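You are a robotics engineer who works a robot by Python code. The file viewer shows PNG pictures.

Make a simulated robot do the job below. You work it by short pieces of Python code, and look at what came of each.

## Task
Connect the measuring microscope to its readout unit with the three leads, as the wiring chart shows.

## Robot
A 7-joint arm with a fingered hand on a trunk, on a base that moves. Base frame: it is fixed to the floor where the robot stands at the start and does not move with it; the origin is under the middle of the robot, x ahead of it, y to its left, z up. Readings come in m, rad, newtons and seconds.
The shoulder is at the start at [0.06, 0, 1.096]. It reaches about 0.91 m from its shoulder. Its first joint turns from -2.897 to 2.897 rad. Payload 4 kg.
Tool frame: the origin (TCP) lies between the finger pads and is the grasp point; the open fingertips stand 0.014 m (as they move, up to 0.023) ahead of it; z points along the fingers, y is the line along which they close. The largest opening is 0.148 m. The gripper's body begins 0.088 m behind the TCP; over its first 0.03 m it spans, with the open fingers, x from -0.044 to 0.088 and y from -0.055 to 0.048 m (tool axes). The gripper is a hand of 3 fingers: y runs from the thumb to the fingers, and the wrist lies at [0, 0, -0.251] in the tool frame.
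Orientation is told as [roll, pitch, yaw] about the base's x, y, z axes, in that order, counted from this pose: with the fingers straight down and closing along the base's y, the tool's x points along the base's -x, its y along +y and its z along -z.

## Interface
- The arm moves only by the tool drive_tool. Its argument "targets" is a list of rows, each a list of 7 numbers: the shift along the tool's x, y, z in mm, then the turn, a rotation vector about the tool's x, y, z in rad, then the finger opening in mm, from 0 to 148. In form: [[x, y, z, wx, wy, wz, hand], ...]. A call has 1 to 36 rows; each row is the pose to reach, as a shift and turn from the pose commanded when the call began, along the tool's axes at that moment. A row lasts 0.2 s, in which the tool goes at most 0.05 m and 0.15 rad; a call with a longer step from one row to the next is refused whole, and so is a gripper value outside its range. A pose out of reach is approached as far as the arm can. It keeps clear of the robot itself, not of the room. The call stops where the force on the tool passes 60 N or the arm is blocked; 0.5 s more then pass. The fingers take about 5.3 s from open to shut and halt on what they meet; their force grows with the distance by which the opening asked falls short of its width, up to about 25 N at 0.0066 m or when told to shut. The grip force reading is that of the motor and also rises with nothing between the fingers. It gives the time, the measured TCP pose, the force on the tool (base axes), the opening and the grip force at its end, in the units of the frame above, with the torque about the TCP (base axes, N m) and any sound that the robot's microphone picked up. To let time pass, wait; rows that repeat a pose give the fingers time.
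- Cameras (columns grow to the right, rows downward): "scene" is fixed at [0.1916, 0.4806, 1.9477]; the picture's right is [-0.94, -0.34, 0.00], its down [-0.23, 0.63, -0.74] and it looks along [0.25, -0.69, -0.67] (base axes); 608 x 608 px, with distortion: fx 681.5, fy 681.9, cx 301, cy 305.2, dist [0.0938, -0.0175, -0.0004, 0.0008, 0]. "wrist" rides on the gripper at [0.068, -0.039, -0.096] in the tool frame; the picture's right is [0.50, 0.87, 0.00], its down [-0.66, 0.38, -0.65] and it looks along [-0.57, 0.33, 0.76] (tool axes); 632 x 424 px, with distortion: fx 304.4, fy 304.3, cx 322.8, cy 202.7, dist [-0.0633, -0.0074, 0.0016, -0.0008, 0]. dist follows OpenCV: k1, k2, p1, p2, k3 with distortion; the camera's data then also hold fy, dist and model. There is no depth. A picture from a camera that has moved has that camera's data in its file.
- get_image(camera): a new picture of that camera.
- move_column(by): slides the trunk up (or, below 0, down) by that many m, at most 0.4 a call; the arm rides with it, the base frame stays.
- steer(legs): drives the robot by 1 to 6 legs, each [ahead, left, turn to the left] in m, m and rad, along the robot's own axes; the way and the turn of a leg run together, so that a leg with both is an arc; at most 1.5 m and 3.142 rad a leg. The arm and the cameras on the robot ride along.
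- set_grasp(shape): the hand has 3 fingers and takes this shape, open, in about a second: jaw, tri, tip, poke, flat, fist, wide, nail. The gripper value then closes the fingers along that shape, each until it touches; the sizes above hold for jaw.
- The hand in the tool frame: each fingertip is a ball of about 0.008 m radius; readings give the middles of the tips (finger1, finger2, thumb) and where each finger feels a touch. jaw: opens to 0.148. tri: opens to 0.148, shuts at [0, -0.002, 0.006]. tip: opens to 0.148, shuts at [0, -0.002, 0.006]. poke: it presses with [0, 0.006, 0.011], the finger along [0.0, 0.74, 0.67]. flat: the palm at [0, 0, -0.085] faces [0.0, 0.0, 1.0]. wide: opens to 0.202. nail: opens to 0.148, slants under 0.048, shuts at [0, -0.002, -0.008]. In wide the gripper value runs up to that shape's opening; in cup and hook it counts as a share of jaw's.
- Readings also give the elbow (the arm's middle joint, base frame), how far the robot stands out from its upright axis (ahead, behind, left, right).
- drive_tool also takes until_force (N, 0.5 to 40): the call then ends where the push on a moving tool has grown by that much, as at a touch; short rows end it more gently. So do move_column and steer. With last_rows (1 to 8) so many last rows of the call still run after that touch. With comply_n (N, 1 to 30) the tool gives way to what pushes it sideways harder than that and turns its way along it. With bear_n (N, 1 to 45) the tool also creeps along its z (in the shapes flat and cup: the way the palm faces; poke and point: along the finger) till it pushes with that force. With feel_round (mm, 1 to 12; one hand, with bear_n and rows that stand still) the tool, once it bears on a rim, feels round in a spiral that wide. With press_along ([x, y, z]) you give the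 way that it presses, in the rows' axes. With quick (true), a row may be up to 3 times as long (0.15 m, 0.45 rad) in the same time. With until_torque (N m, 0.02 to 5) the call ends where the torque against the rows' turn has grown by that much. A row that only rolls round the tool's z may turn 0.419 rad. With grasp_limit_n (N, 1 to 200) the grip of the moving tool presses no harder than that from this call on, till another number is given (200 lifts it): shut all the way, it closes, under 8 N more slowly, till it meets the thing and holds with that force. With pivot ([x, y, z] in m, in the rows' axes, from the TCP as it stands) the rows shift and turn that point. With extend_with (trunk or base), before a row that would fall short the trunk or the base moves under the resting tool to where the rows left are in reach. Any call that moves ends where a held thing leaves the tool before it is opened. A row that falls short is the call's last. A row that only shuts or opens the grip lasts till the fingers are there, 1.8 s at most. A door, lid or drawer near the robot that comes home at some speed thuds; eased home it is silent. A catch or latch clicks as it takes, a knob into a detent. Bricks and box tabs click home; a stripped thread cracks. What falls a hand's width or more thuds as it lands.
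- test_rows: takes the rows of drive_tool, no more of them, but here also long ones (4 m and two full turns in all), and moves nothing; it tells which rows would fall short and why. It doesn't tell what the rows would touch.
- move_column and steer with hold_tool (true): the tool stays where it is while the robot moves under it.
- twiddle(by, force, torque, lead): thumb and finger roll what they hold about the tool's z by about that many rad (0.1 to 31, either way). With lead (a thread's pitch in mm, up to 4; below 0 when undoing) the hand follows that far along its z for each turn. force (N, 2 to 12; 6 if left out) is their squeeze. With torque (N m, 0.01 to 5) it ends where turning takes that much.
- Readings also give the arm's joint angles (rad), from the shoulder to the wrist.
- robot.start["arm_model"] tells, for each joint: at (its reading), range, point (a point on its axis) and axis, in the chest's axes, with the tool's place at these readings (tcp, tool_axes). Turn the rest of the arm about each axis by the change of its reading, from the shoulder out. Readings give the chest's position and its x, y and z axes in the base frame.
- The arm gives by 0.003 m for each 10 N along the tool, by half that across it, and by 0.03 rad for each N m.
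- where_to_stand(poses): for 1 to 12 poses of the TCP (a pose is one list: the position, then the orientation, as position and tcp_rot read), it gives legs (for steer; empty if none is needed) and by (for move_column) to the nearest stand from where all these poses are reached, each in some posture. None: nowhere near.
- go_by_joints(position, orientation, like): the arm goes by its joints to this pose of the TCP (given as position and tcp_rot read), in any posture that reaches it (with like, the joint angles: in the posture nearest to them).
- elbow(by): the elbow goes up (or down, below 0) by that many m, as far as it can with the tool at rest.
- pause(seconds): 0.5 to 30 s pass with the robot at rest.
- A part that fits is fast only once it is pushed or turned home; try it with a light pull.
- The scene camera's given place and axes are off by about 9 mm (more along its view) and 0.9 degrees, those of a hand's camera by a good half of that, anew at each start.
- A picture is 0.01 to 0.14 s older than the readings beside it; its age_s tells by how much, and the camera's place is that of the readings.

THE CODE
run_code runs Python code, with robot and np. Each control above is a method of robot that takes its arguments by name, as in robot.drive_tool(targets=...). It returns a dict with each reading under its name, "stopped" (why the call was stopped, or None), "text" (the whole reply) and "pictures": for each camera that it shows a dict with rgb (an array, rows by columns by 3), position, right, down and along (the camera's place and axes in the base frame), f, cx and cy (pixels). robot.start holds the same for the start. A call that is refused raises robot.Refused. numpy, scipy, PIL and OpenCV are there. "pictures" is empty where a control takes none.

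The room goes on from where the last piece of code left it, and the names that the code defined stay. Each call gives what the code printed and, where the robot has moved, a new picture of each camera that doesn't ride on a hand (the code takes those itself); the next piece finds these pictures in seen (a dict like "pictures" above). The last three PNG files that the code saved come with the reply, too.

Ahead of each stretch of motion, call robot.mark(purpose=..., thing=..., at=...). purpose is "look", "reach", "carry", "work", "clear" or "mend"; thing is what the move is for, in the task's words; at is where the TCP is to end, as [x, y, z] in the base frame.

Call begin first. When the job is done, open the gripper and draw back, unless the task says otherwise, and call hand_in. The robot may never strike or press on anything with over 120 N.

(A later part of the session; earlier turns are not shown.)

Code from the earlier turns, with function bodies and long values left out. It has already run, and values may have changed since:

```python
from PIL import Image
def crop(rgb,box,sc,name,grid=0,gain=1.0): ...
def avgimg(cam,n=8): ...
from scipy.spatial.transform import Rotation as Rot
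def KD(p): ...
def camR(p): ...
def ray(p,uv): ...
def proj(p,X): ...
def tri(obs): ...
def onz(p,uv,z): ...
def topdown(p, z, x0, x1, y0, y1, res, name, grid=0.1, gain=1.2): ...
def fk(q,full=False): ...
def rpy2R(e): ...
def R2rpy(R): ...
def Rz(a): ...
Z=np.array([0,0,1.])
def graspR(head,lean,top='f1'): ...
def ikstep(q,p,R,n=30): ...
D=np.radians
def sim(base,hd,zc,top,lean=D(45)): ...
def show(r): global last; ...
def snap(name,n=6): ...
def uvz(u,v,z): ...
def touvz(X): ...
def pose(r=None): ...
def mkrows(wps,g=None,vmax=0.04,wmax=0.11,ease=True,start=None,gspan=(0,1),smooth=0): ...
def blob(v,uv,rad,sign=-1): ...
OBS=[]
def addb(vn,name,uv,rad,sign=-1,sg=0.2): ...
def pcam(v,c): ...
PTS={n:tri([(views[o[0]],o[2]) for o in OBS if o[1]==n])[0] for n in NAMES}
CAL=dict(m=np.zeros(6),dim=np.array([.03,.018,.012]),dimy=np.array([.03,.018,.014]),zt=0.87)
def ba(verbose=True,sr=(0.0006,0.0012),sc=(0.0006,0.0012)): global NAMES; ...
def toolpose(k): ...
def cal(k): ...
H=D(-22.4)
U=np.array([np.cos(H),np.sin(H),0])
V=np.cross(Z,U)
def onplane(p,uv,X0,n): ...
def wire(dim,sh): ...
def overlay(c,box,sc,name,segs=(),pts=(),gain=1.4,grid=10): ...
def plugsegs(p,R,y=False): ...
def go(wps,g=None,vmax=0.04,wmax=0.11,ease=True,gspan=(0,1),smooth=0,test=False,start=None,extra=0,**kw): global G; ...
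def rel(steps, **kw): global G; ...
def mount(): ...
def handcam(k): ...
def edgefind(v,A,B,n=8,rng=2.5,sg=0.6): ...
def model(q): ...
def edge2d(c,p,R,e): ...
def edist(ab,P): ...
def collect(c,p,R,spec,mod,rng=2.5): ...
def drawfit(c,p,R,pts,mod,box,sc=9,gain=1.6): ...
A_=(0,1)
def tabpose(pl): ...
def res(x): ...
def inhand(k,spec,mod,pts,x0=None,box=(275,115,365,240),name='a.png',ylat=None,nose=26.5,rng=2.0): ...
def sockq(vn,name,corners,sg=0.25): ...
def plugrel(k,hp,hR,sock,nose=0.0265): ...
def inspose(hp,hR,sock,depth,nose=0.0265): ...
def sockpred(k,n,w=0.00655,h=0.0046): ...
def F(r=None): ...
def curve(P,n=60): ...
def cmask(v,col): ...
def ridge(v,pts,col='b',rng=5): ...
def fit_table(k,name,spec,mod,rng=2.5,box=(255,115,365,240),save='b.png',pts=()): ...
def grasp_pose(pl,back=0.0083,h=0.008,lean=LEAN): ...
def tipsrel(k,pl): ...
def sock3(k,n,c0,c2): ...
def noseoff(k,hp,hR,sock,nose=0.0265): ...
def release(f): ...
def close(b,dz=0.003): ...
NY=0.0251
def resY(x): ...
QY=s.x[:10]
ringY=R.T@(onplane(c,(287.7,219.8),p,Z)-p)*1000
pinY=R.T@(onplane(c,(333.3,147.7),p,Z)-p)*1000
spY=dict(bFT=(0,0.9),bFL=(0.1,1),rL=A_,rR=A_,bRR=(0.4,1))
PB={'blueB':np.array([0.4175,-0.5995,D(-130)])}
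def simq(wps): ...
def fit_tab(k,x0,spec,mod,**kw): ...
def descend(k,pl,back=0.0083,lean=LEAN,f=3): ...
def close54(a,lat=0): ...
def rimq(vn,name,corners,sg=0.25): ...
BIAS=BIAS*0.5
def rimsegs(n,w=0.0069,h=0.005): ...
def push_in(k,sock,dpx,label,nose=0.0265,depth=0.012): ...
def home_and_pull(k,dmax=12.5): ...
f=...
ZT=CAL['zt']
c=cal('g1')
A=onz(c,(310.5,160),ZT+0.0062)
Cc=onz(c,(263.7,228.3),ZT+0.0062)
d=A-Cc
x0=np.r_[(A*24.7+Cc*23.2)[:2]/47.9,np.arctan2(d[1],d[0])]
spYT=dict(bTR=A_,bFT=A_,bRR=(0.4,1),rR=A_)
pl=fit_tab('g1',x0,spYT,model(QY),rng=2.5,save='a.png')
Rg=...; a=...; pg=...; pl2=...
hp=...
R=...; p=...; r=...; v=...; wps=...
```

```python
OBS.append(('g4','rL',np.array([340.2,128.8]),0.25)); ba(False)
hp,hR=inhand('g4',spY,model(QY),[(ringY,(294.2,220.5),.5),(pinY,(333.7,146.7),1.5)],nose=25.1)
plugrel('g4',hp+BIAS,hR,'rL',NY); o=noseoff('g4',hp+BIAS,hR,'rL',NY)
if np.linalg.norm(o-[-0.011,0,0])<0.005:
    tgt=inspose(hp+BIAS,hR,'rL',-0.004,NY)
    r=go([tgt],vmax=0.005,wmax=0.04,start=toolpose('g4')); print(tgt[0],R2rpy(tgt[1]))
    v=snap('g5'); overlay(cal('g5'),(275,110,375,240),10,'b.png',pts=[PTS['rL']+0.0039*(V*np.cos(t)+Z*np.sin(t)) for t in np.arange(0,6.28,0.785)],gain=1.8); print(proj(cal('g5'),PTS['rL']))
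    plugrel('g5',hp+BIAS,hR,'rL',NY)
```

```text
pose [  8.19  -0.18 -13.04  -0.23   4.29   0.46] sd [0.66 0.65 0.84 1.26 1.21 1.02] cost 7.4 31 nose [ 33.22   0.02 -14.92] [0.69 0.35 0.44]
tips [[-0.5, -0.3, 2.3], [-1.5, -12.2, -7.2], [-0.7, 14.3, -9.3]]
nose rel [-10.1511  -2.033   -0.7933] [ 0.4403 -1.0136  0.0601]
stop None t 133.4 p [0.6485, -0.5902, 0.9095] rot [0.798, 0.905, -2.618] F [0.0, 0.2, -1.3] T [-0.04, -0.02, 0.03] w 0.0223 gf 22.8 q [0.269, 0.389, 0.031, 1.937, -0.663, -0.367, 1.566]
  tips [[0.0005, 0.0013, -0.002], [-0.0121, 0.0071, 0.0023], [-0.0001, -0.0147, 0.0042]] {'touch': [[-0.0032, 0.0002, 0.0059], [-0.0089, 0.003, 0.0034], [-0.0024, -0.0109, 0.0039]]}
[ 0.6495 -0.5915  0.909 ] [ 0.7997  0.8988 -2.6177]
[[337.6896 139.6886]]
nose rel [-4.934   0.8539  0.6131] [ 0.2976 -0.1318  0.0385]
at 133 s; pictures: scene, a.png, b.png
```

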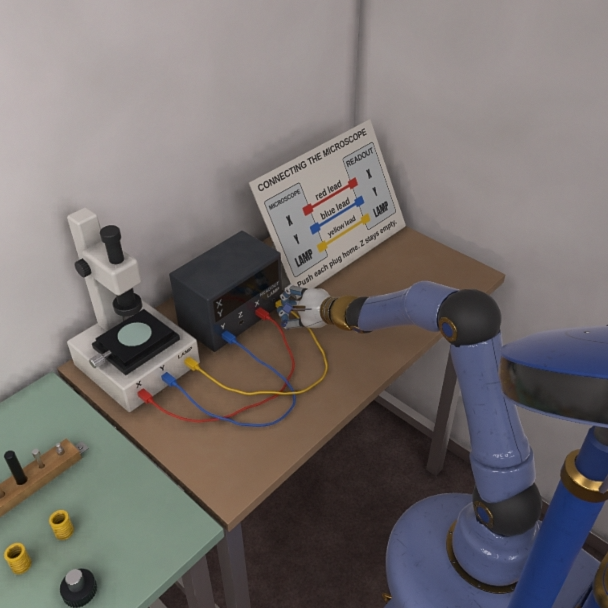

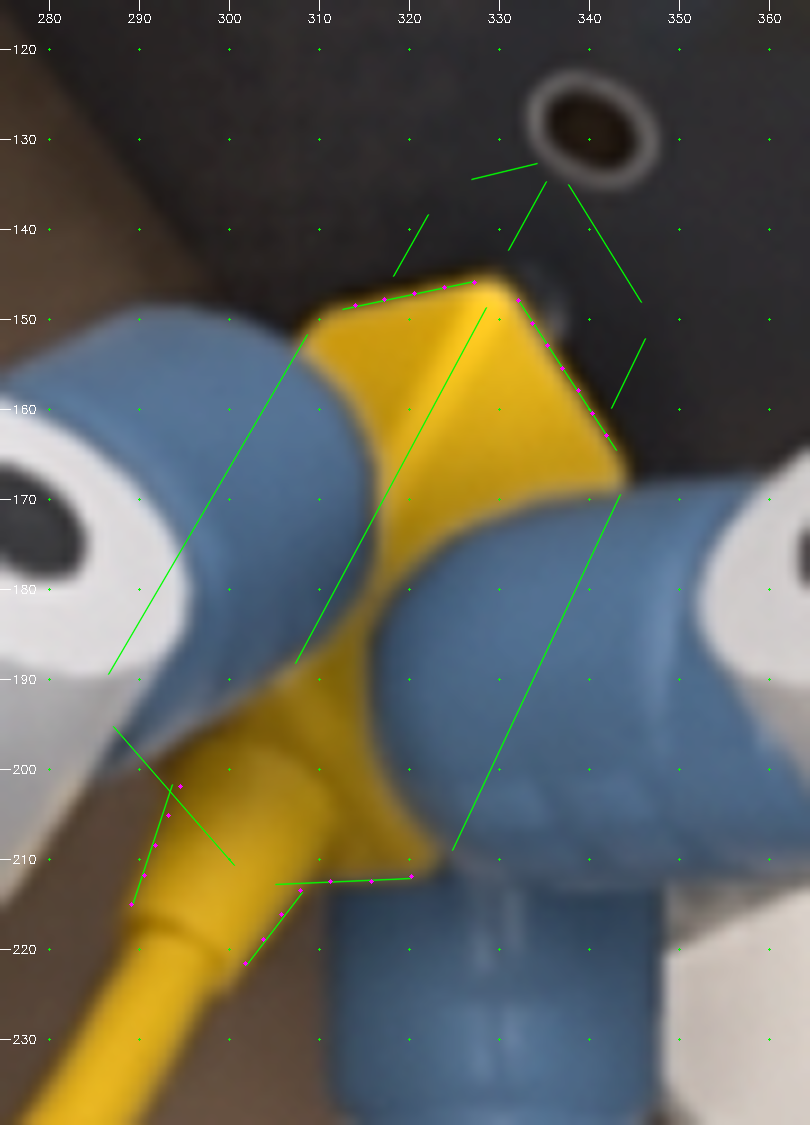

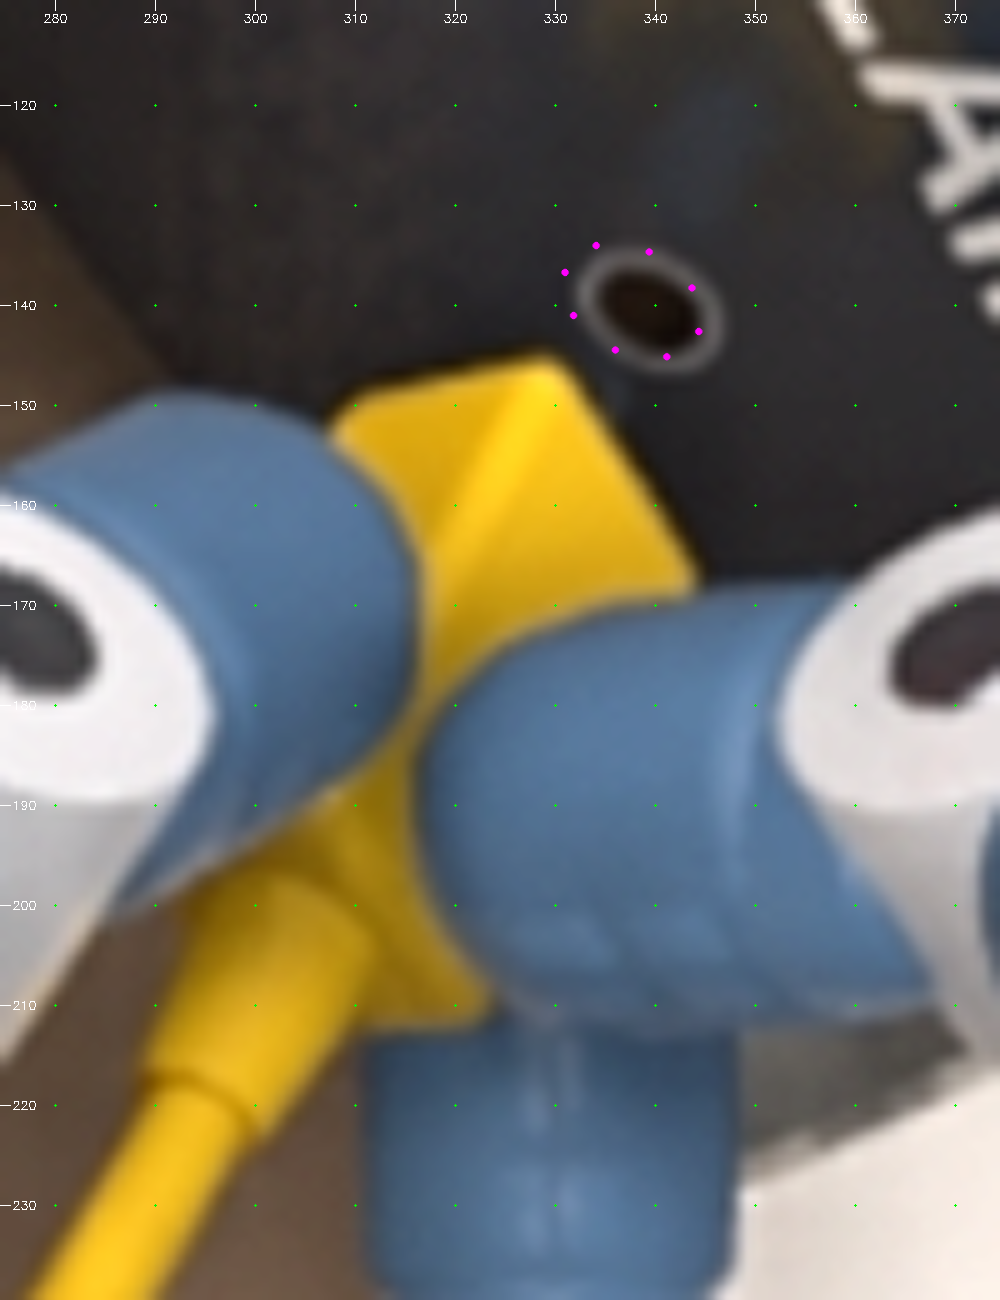

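```python
o=push_in('g5','rL',(1.7,0.85),'yellow lead, push into readout LAMP',NY,0.0105)
if o[0]>0.003:
    f=home_and_pull('g7',17.5-o[0]*1000); plugrel('g7',hp+BIAS,hR,'rL',NY)
```

```text
[-4.9243  1.4735  0.0331]
stop stopped in row 8: the force on the tool changed by as much as was asked; the commanded pose now lies on the row's line, as far along as the tool got t 135.5 p [0.6556, -0.5947, 0.9103] rot [0.798, 0.905, -2.618] F [0.0, 0.1, 0.4] T [0.01, 0.01, 0.02] w 0.0226 gf 25.0 q [0.279, 0.414, 0.047, 1.897, -0.681, -0.349, 1.581]
  tips [[0.0005, 0.0013, -0.002], [-0.0121, 0.0071, 0.0023], [-0.0002, -0.0151, 0.0035]] {'touch': [[-0.0023, -0.0012, 0.005], [-0.0086, 0.0032, 0.0024], [-0.0017, -0.0103, 0.0025]]}
(array([-0. ,  0.1,  0.4]), array([0.01, 0.01, 0.02]))
[4.2202 0.4898 0.9941]
stop None t 137.4 p [0.6645, -0.5989, 0.9083] rot [0.793, 0.9, -2.622] F [-13.7, 7.6, 0.7] T [0.01, 0.06, 0.05] w 0.0241 gf 25.3 q [0.286, 0.435, 0.063, 1.861, -0.696, -0.326, 1.595]
  tips [[0.0005, 0.0013, -0.002], [-0.012, 0.0063, 0.0021], [-0.0002, -0.016, 0.003]] {'touch': [[-0.0023, -0.003, 0.0047], [-0.0098, 0.0025, 0.0042], [-0.0029, -0.012, 0.0025]], 'heard': 'snap'}
[-15.6   1.8   0.7]
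stop None t 138.7 p [0.6627, -0.5972, 0.9096] rot [0.801, 0.907, -2.619] F [2.5, -1.4, 0.3] T [-0.01, -0.02, -0.01] w 0.0227 gf 25.0 q [0.279, 0.426, 0.052, 1.878, -0.677, -0.342, 1.58]
  tips [[0.0017, 0.0011, -0.0008], [-0.0116, 0.0072, 0.0036], [-0.0002, -0.016, 0.003]] {'touch': [[-0.0015, -0.0013, 0.0053], [-0.0098, 0.0027, 0.0029], [-0.0023, -0.0119, 0.0031]]}
[ 2.8 -0.3  0.3]
nose rel [10.7499 -0.0583 -0.0563] [ 0.3428 -0.2559 -0.0544]
at 139 s; pictures: scene, a.png, b.png
```

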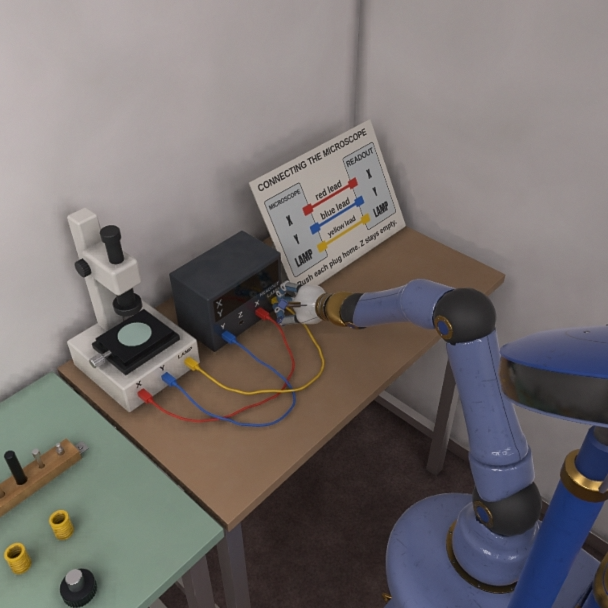

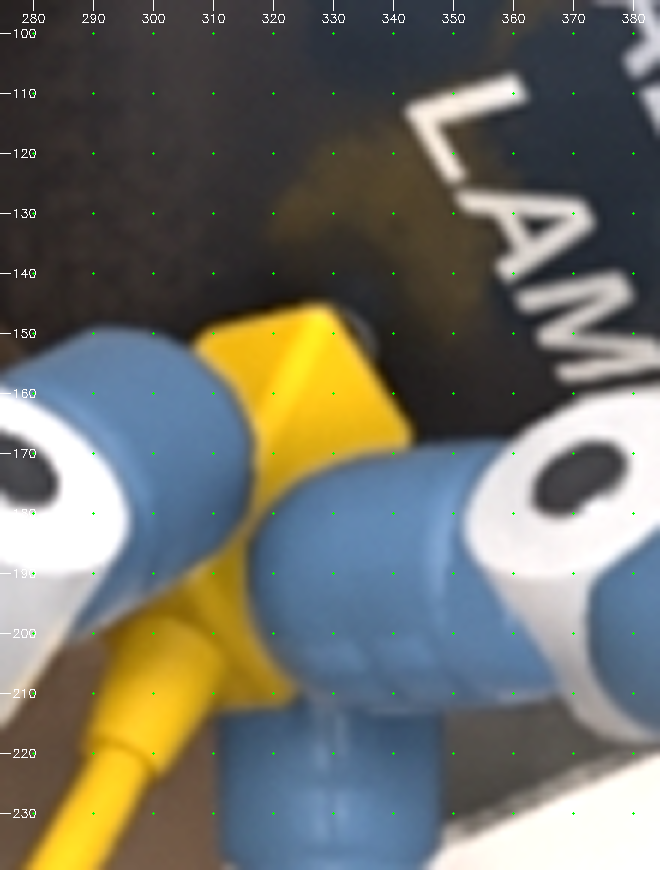

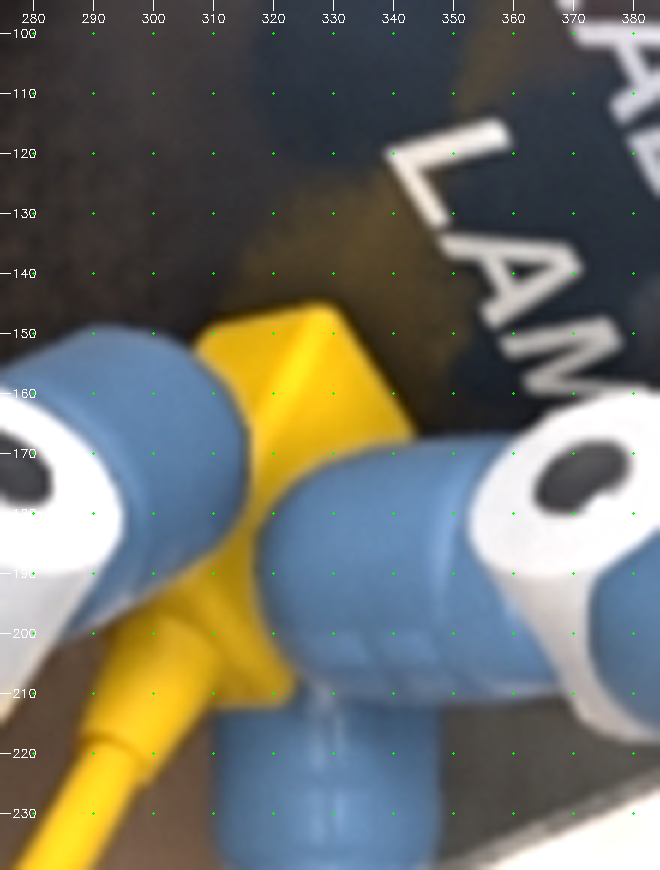

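```python
p,R=pose(); e=U*0.0008
robot.mark(purpose='clear',thing='yellow lead, readout plug',at=(p-U*0.13+Z*0.14).tolist())
r=rel([(e,10),(e,15),(e-U*0.0003,20),(e-U*0.002,24),(-U*0.005+Z*0.003,29),(-U*0.014+Z*0.012,32),(-U*0.028+Z*0.026,37),(-U*0.045+Z*0.044,43),(-U*0.063+Z*0.064,49),(-U*0.081+Z*0.084,55),(-U*0.098+Z*0.103,61),(-U*0.113+Z*0.12,67),(-U*0.124+Z*0.133,73),(-U*0.13+Z*0.14,80)])
v=snap('g8'); crop(v['rgb'],(0,0,632,424),2,'a.png',0,1.4)
Sx=avgimg('scene',8); crop(Sx['rgb'],(100,260,340,440),6,'b.png',0,1.3)
c=cal(Sx); segs=np.concatenate([wire(CAL['dim'],[0,0,0])@Rz(H).T+PTS[k]-U*0.0146 for k in ['mX','mY','mL','rY','rX','rL']])
overlay(c,(125,280,300,415),8,'c.png',segs,grid=0);
```

```text
stop None t 142.0 p [0.5409, -0.5483, 1.0494] rot [0.797, 0.905, -2.619] F [-0.4, 0.4, -0.4] T [0.01, 0.03, 0.0] w 0.0794 gf 0.0 q [0.574, -0.106, 0.218, 2.087, -1.723, -0.349, 2.644]
  tips [[0.0412, 0.024, 0.0057], [-0.041, 0.0244, 0.0057], [-0.0003, -0.0481, 0.0059]] {}
at 142 s; pictures: scene, a.png, b.png, c.png
```

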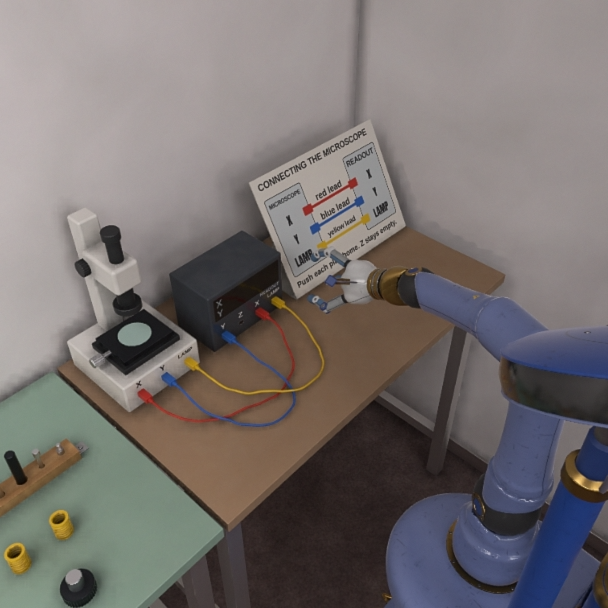

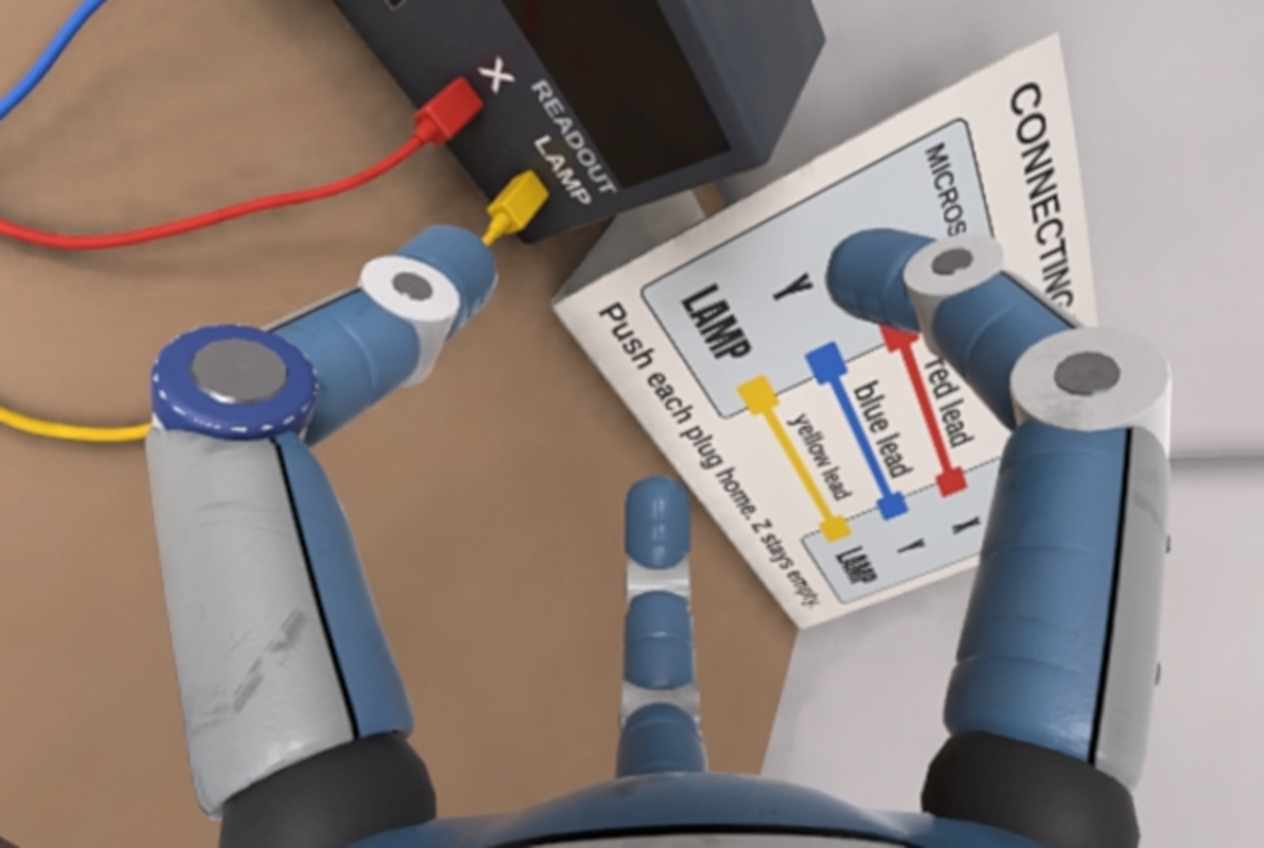

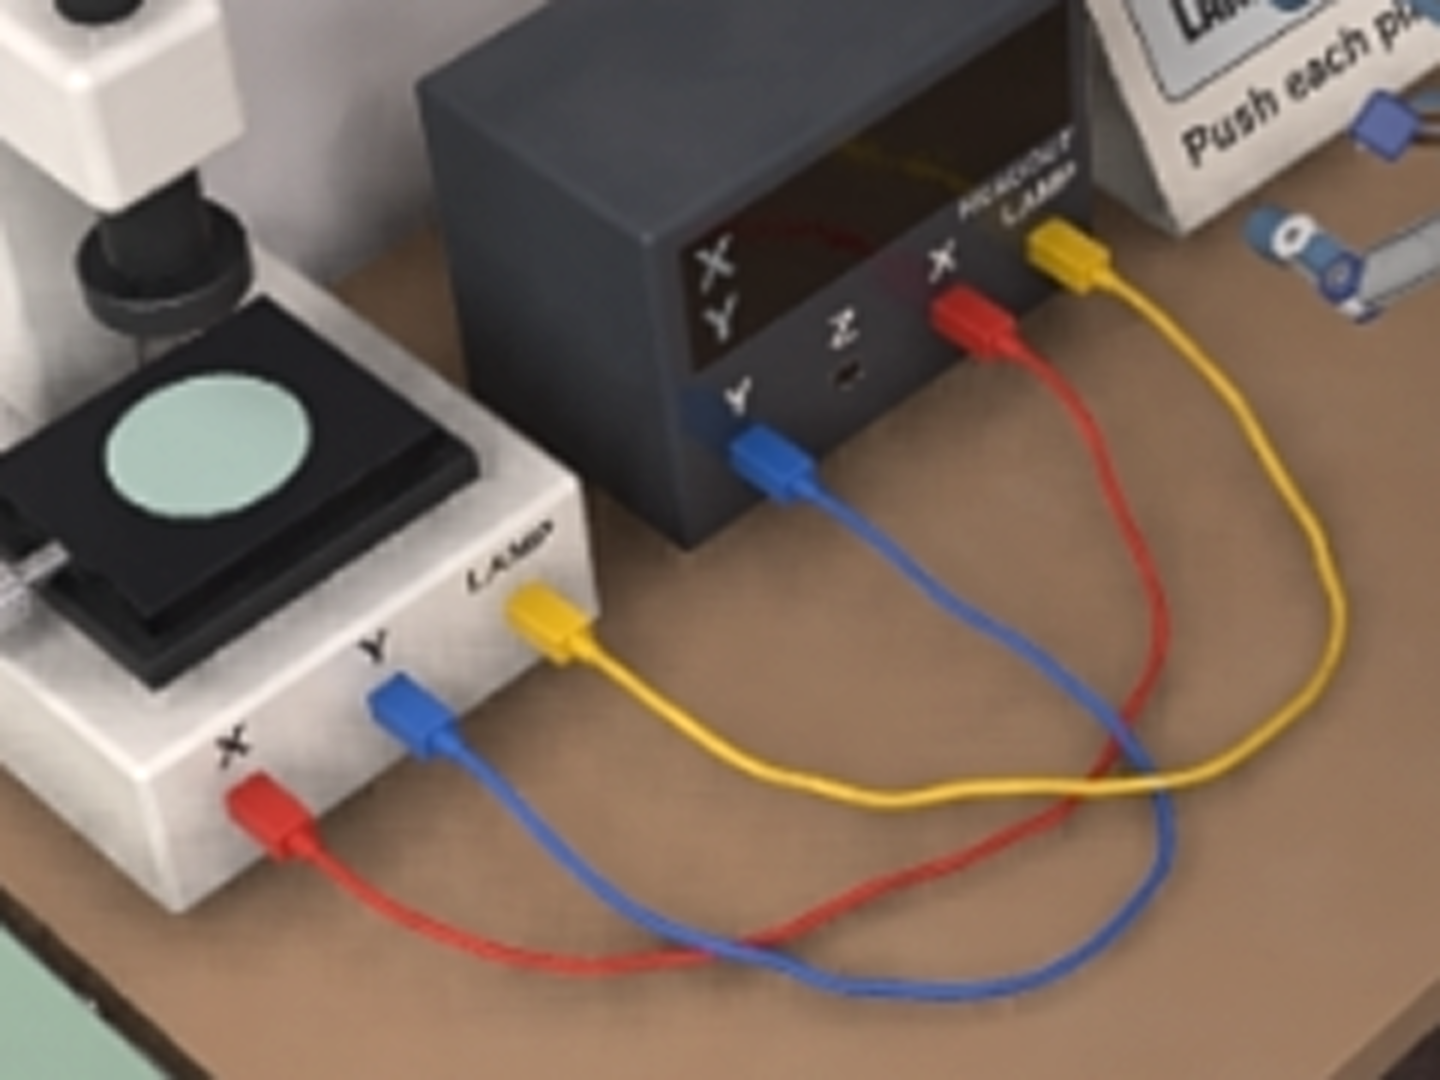

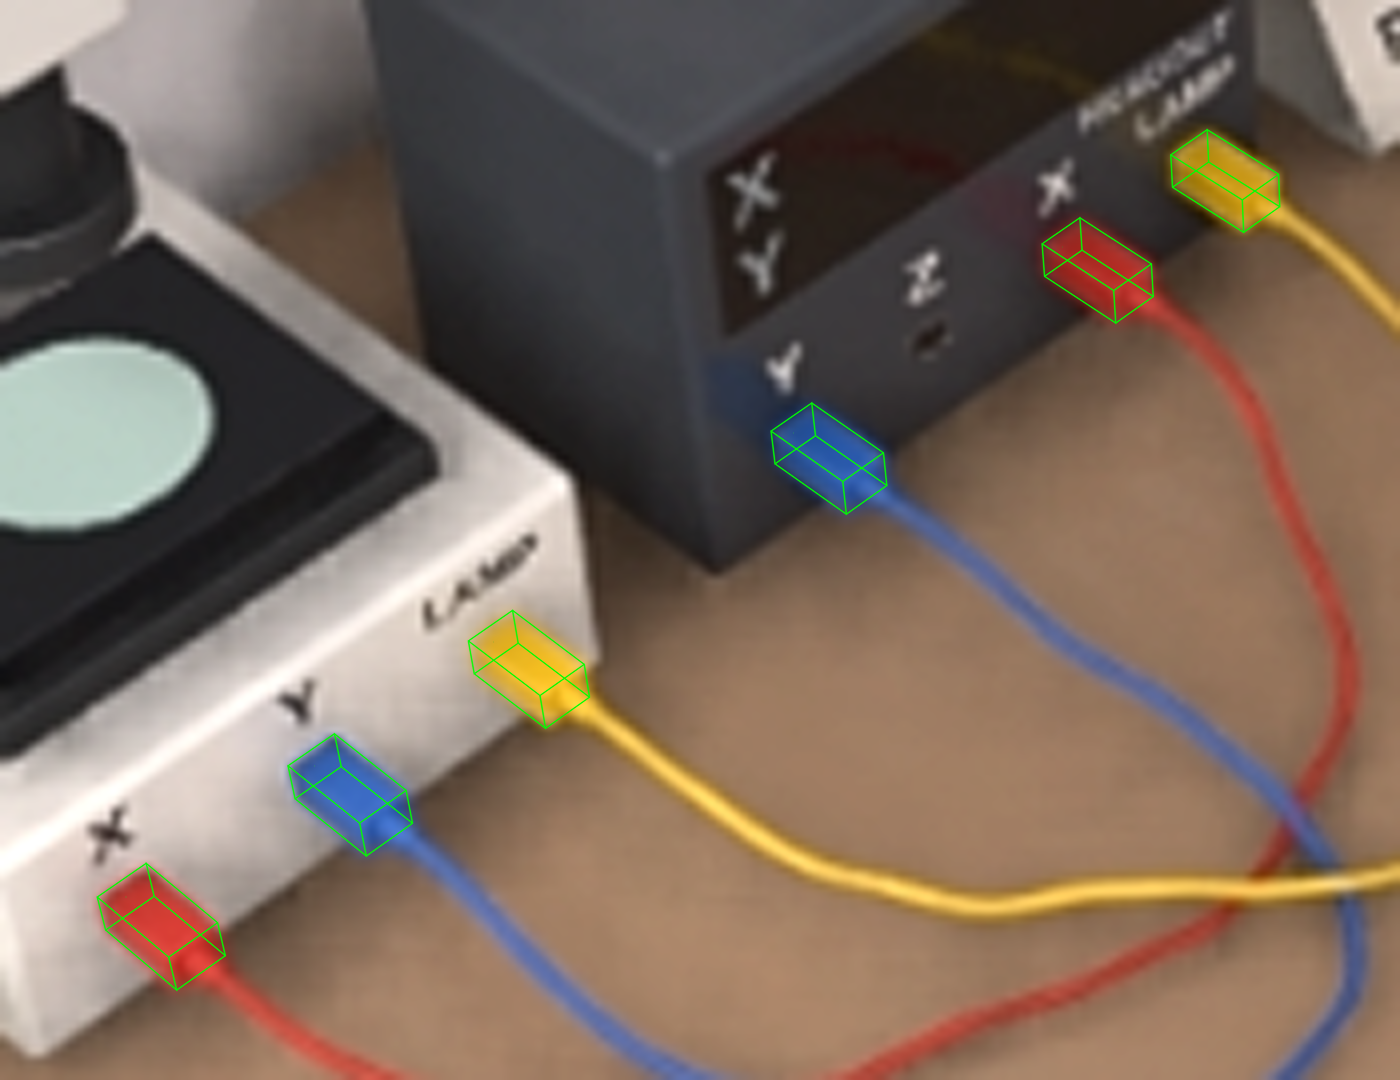

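Request:
hand_in()

```text
Handed in.
```

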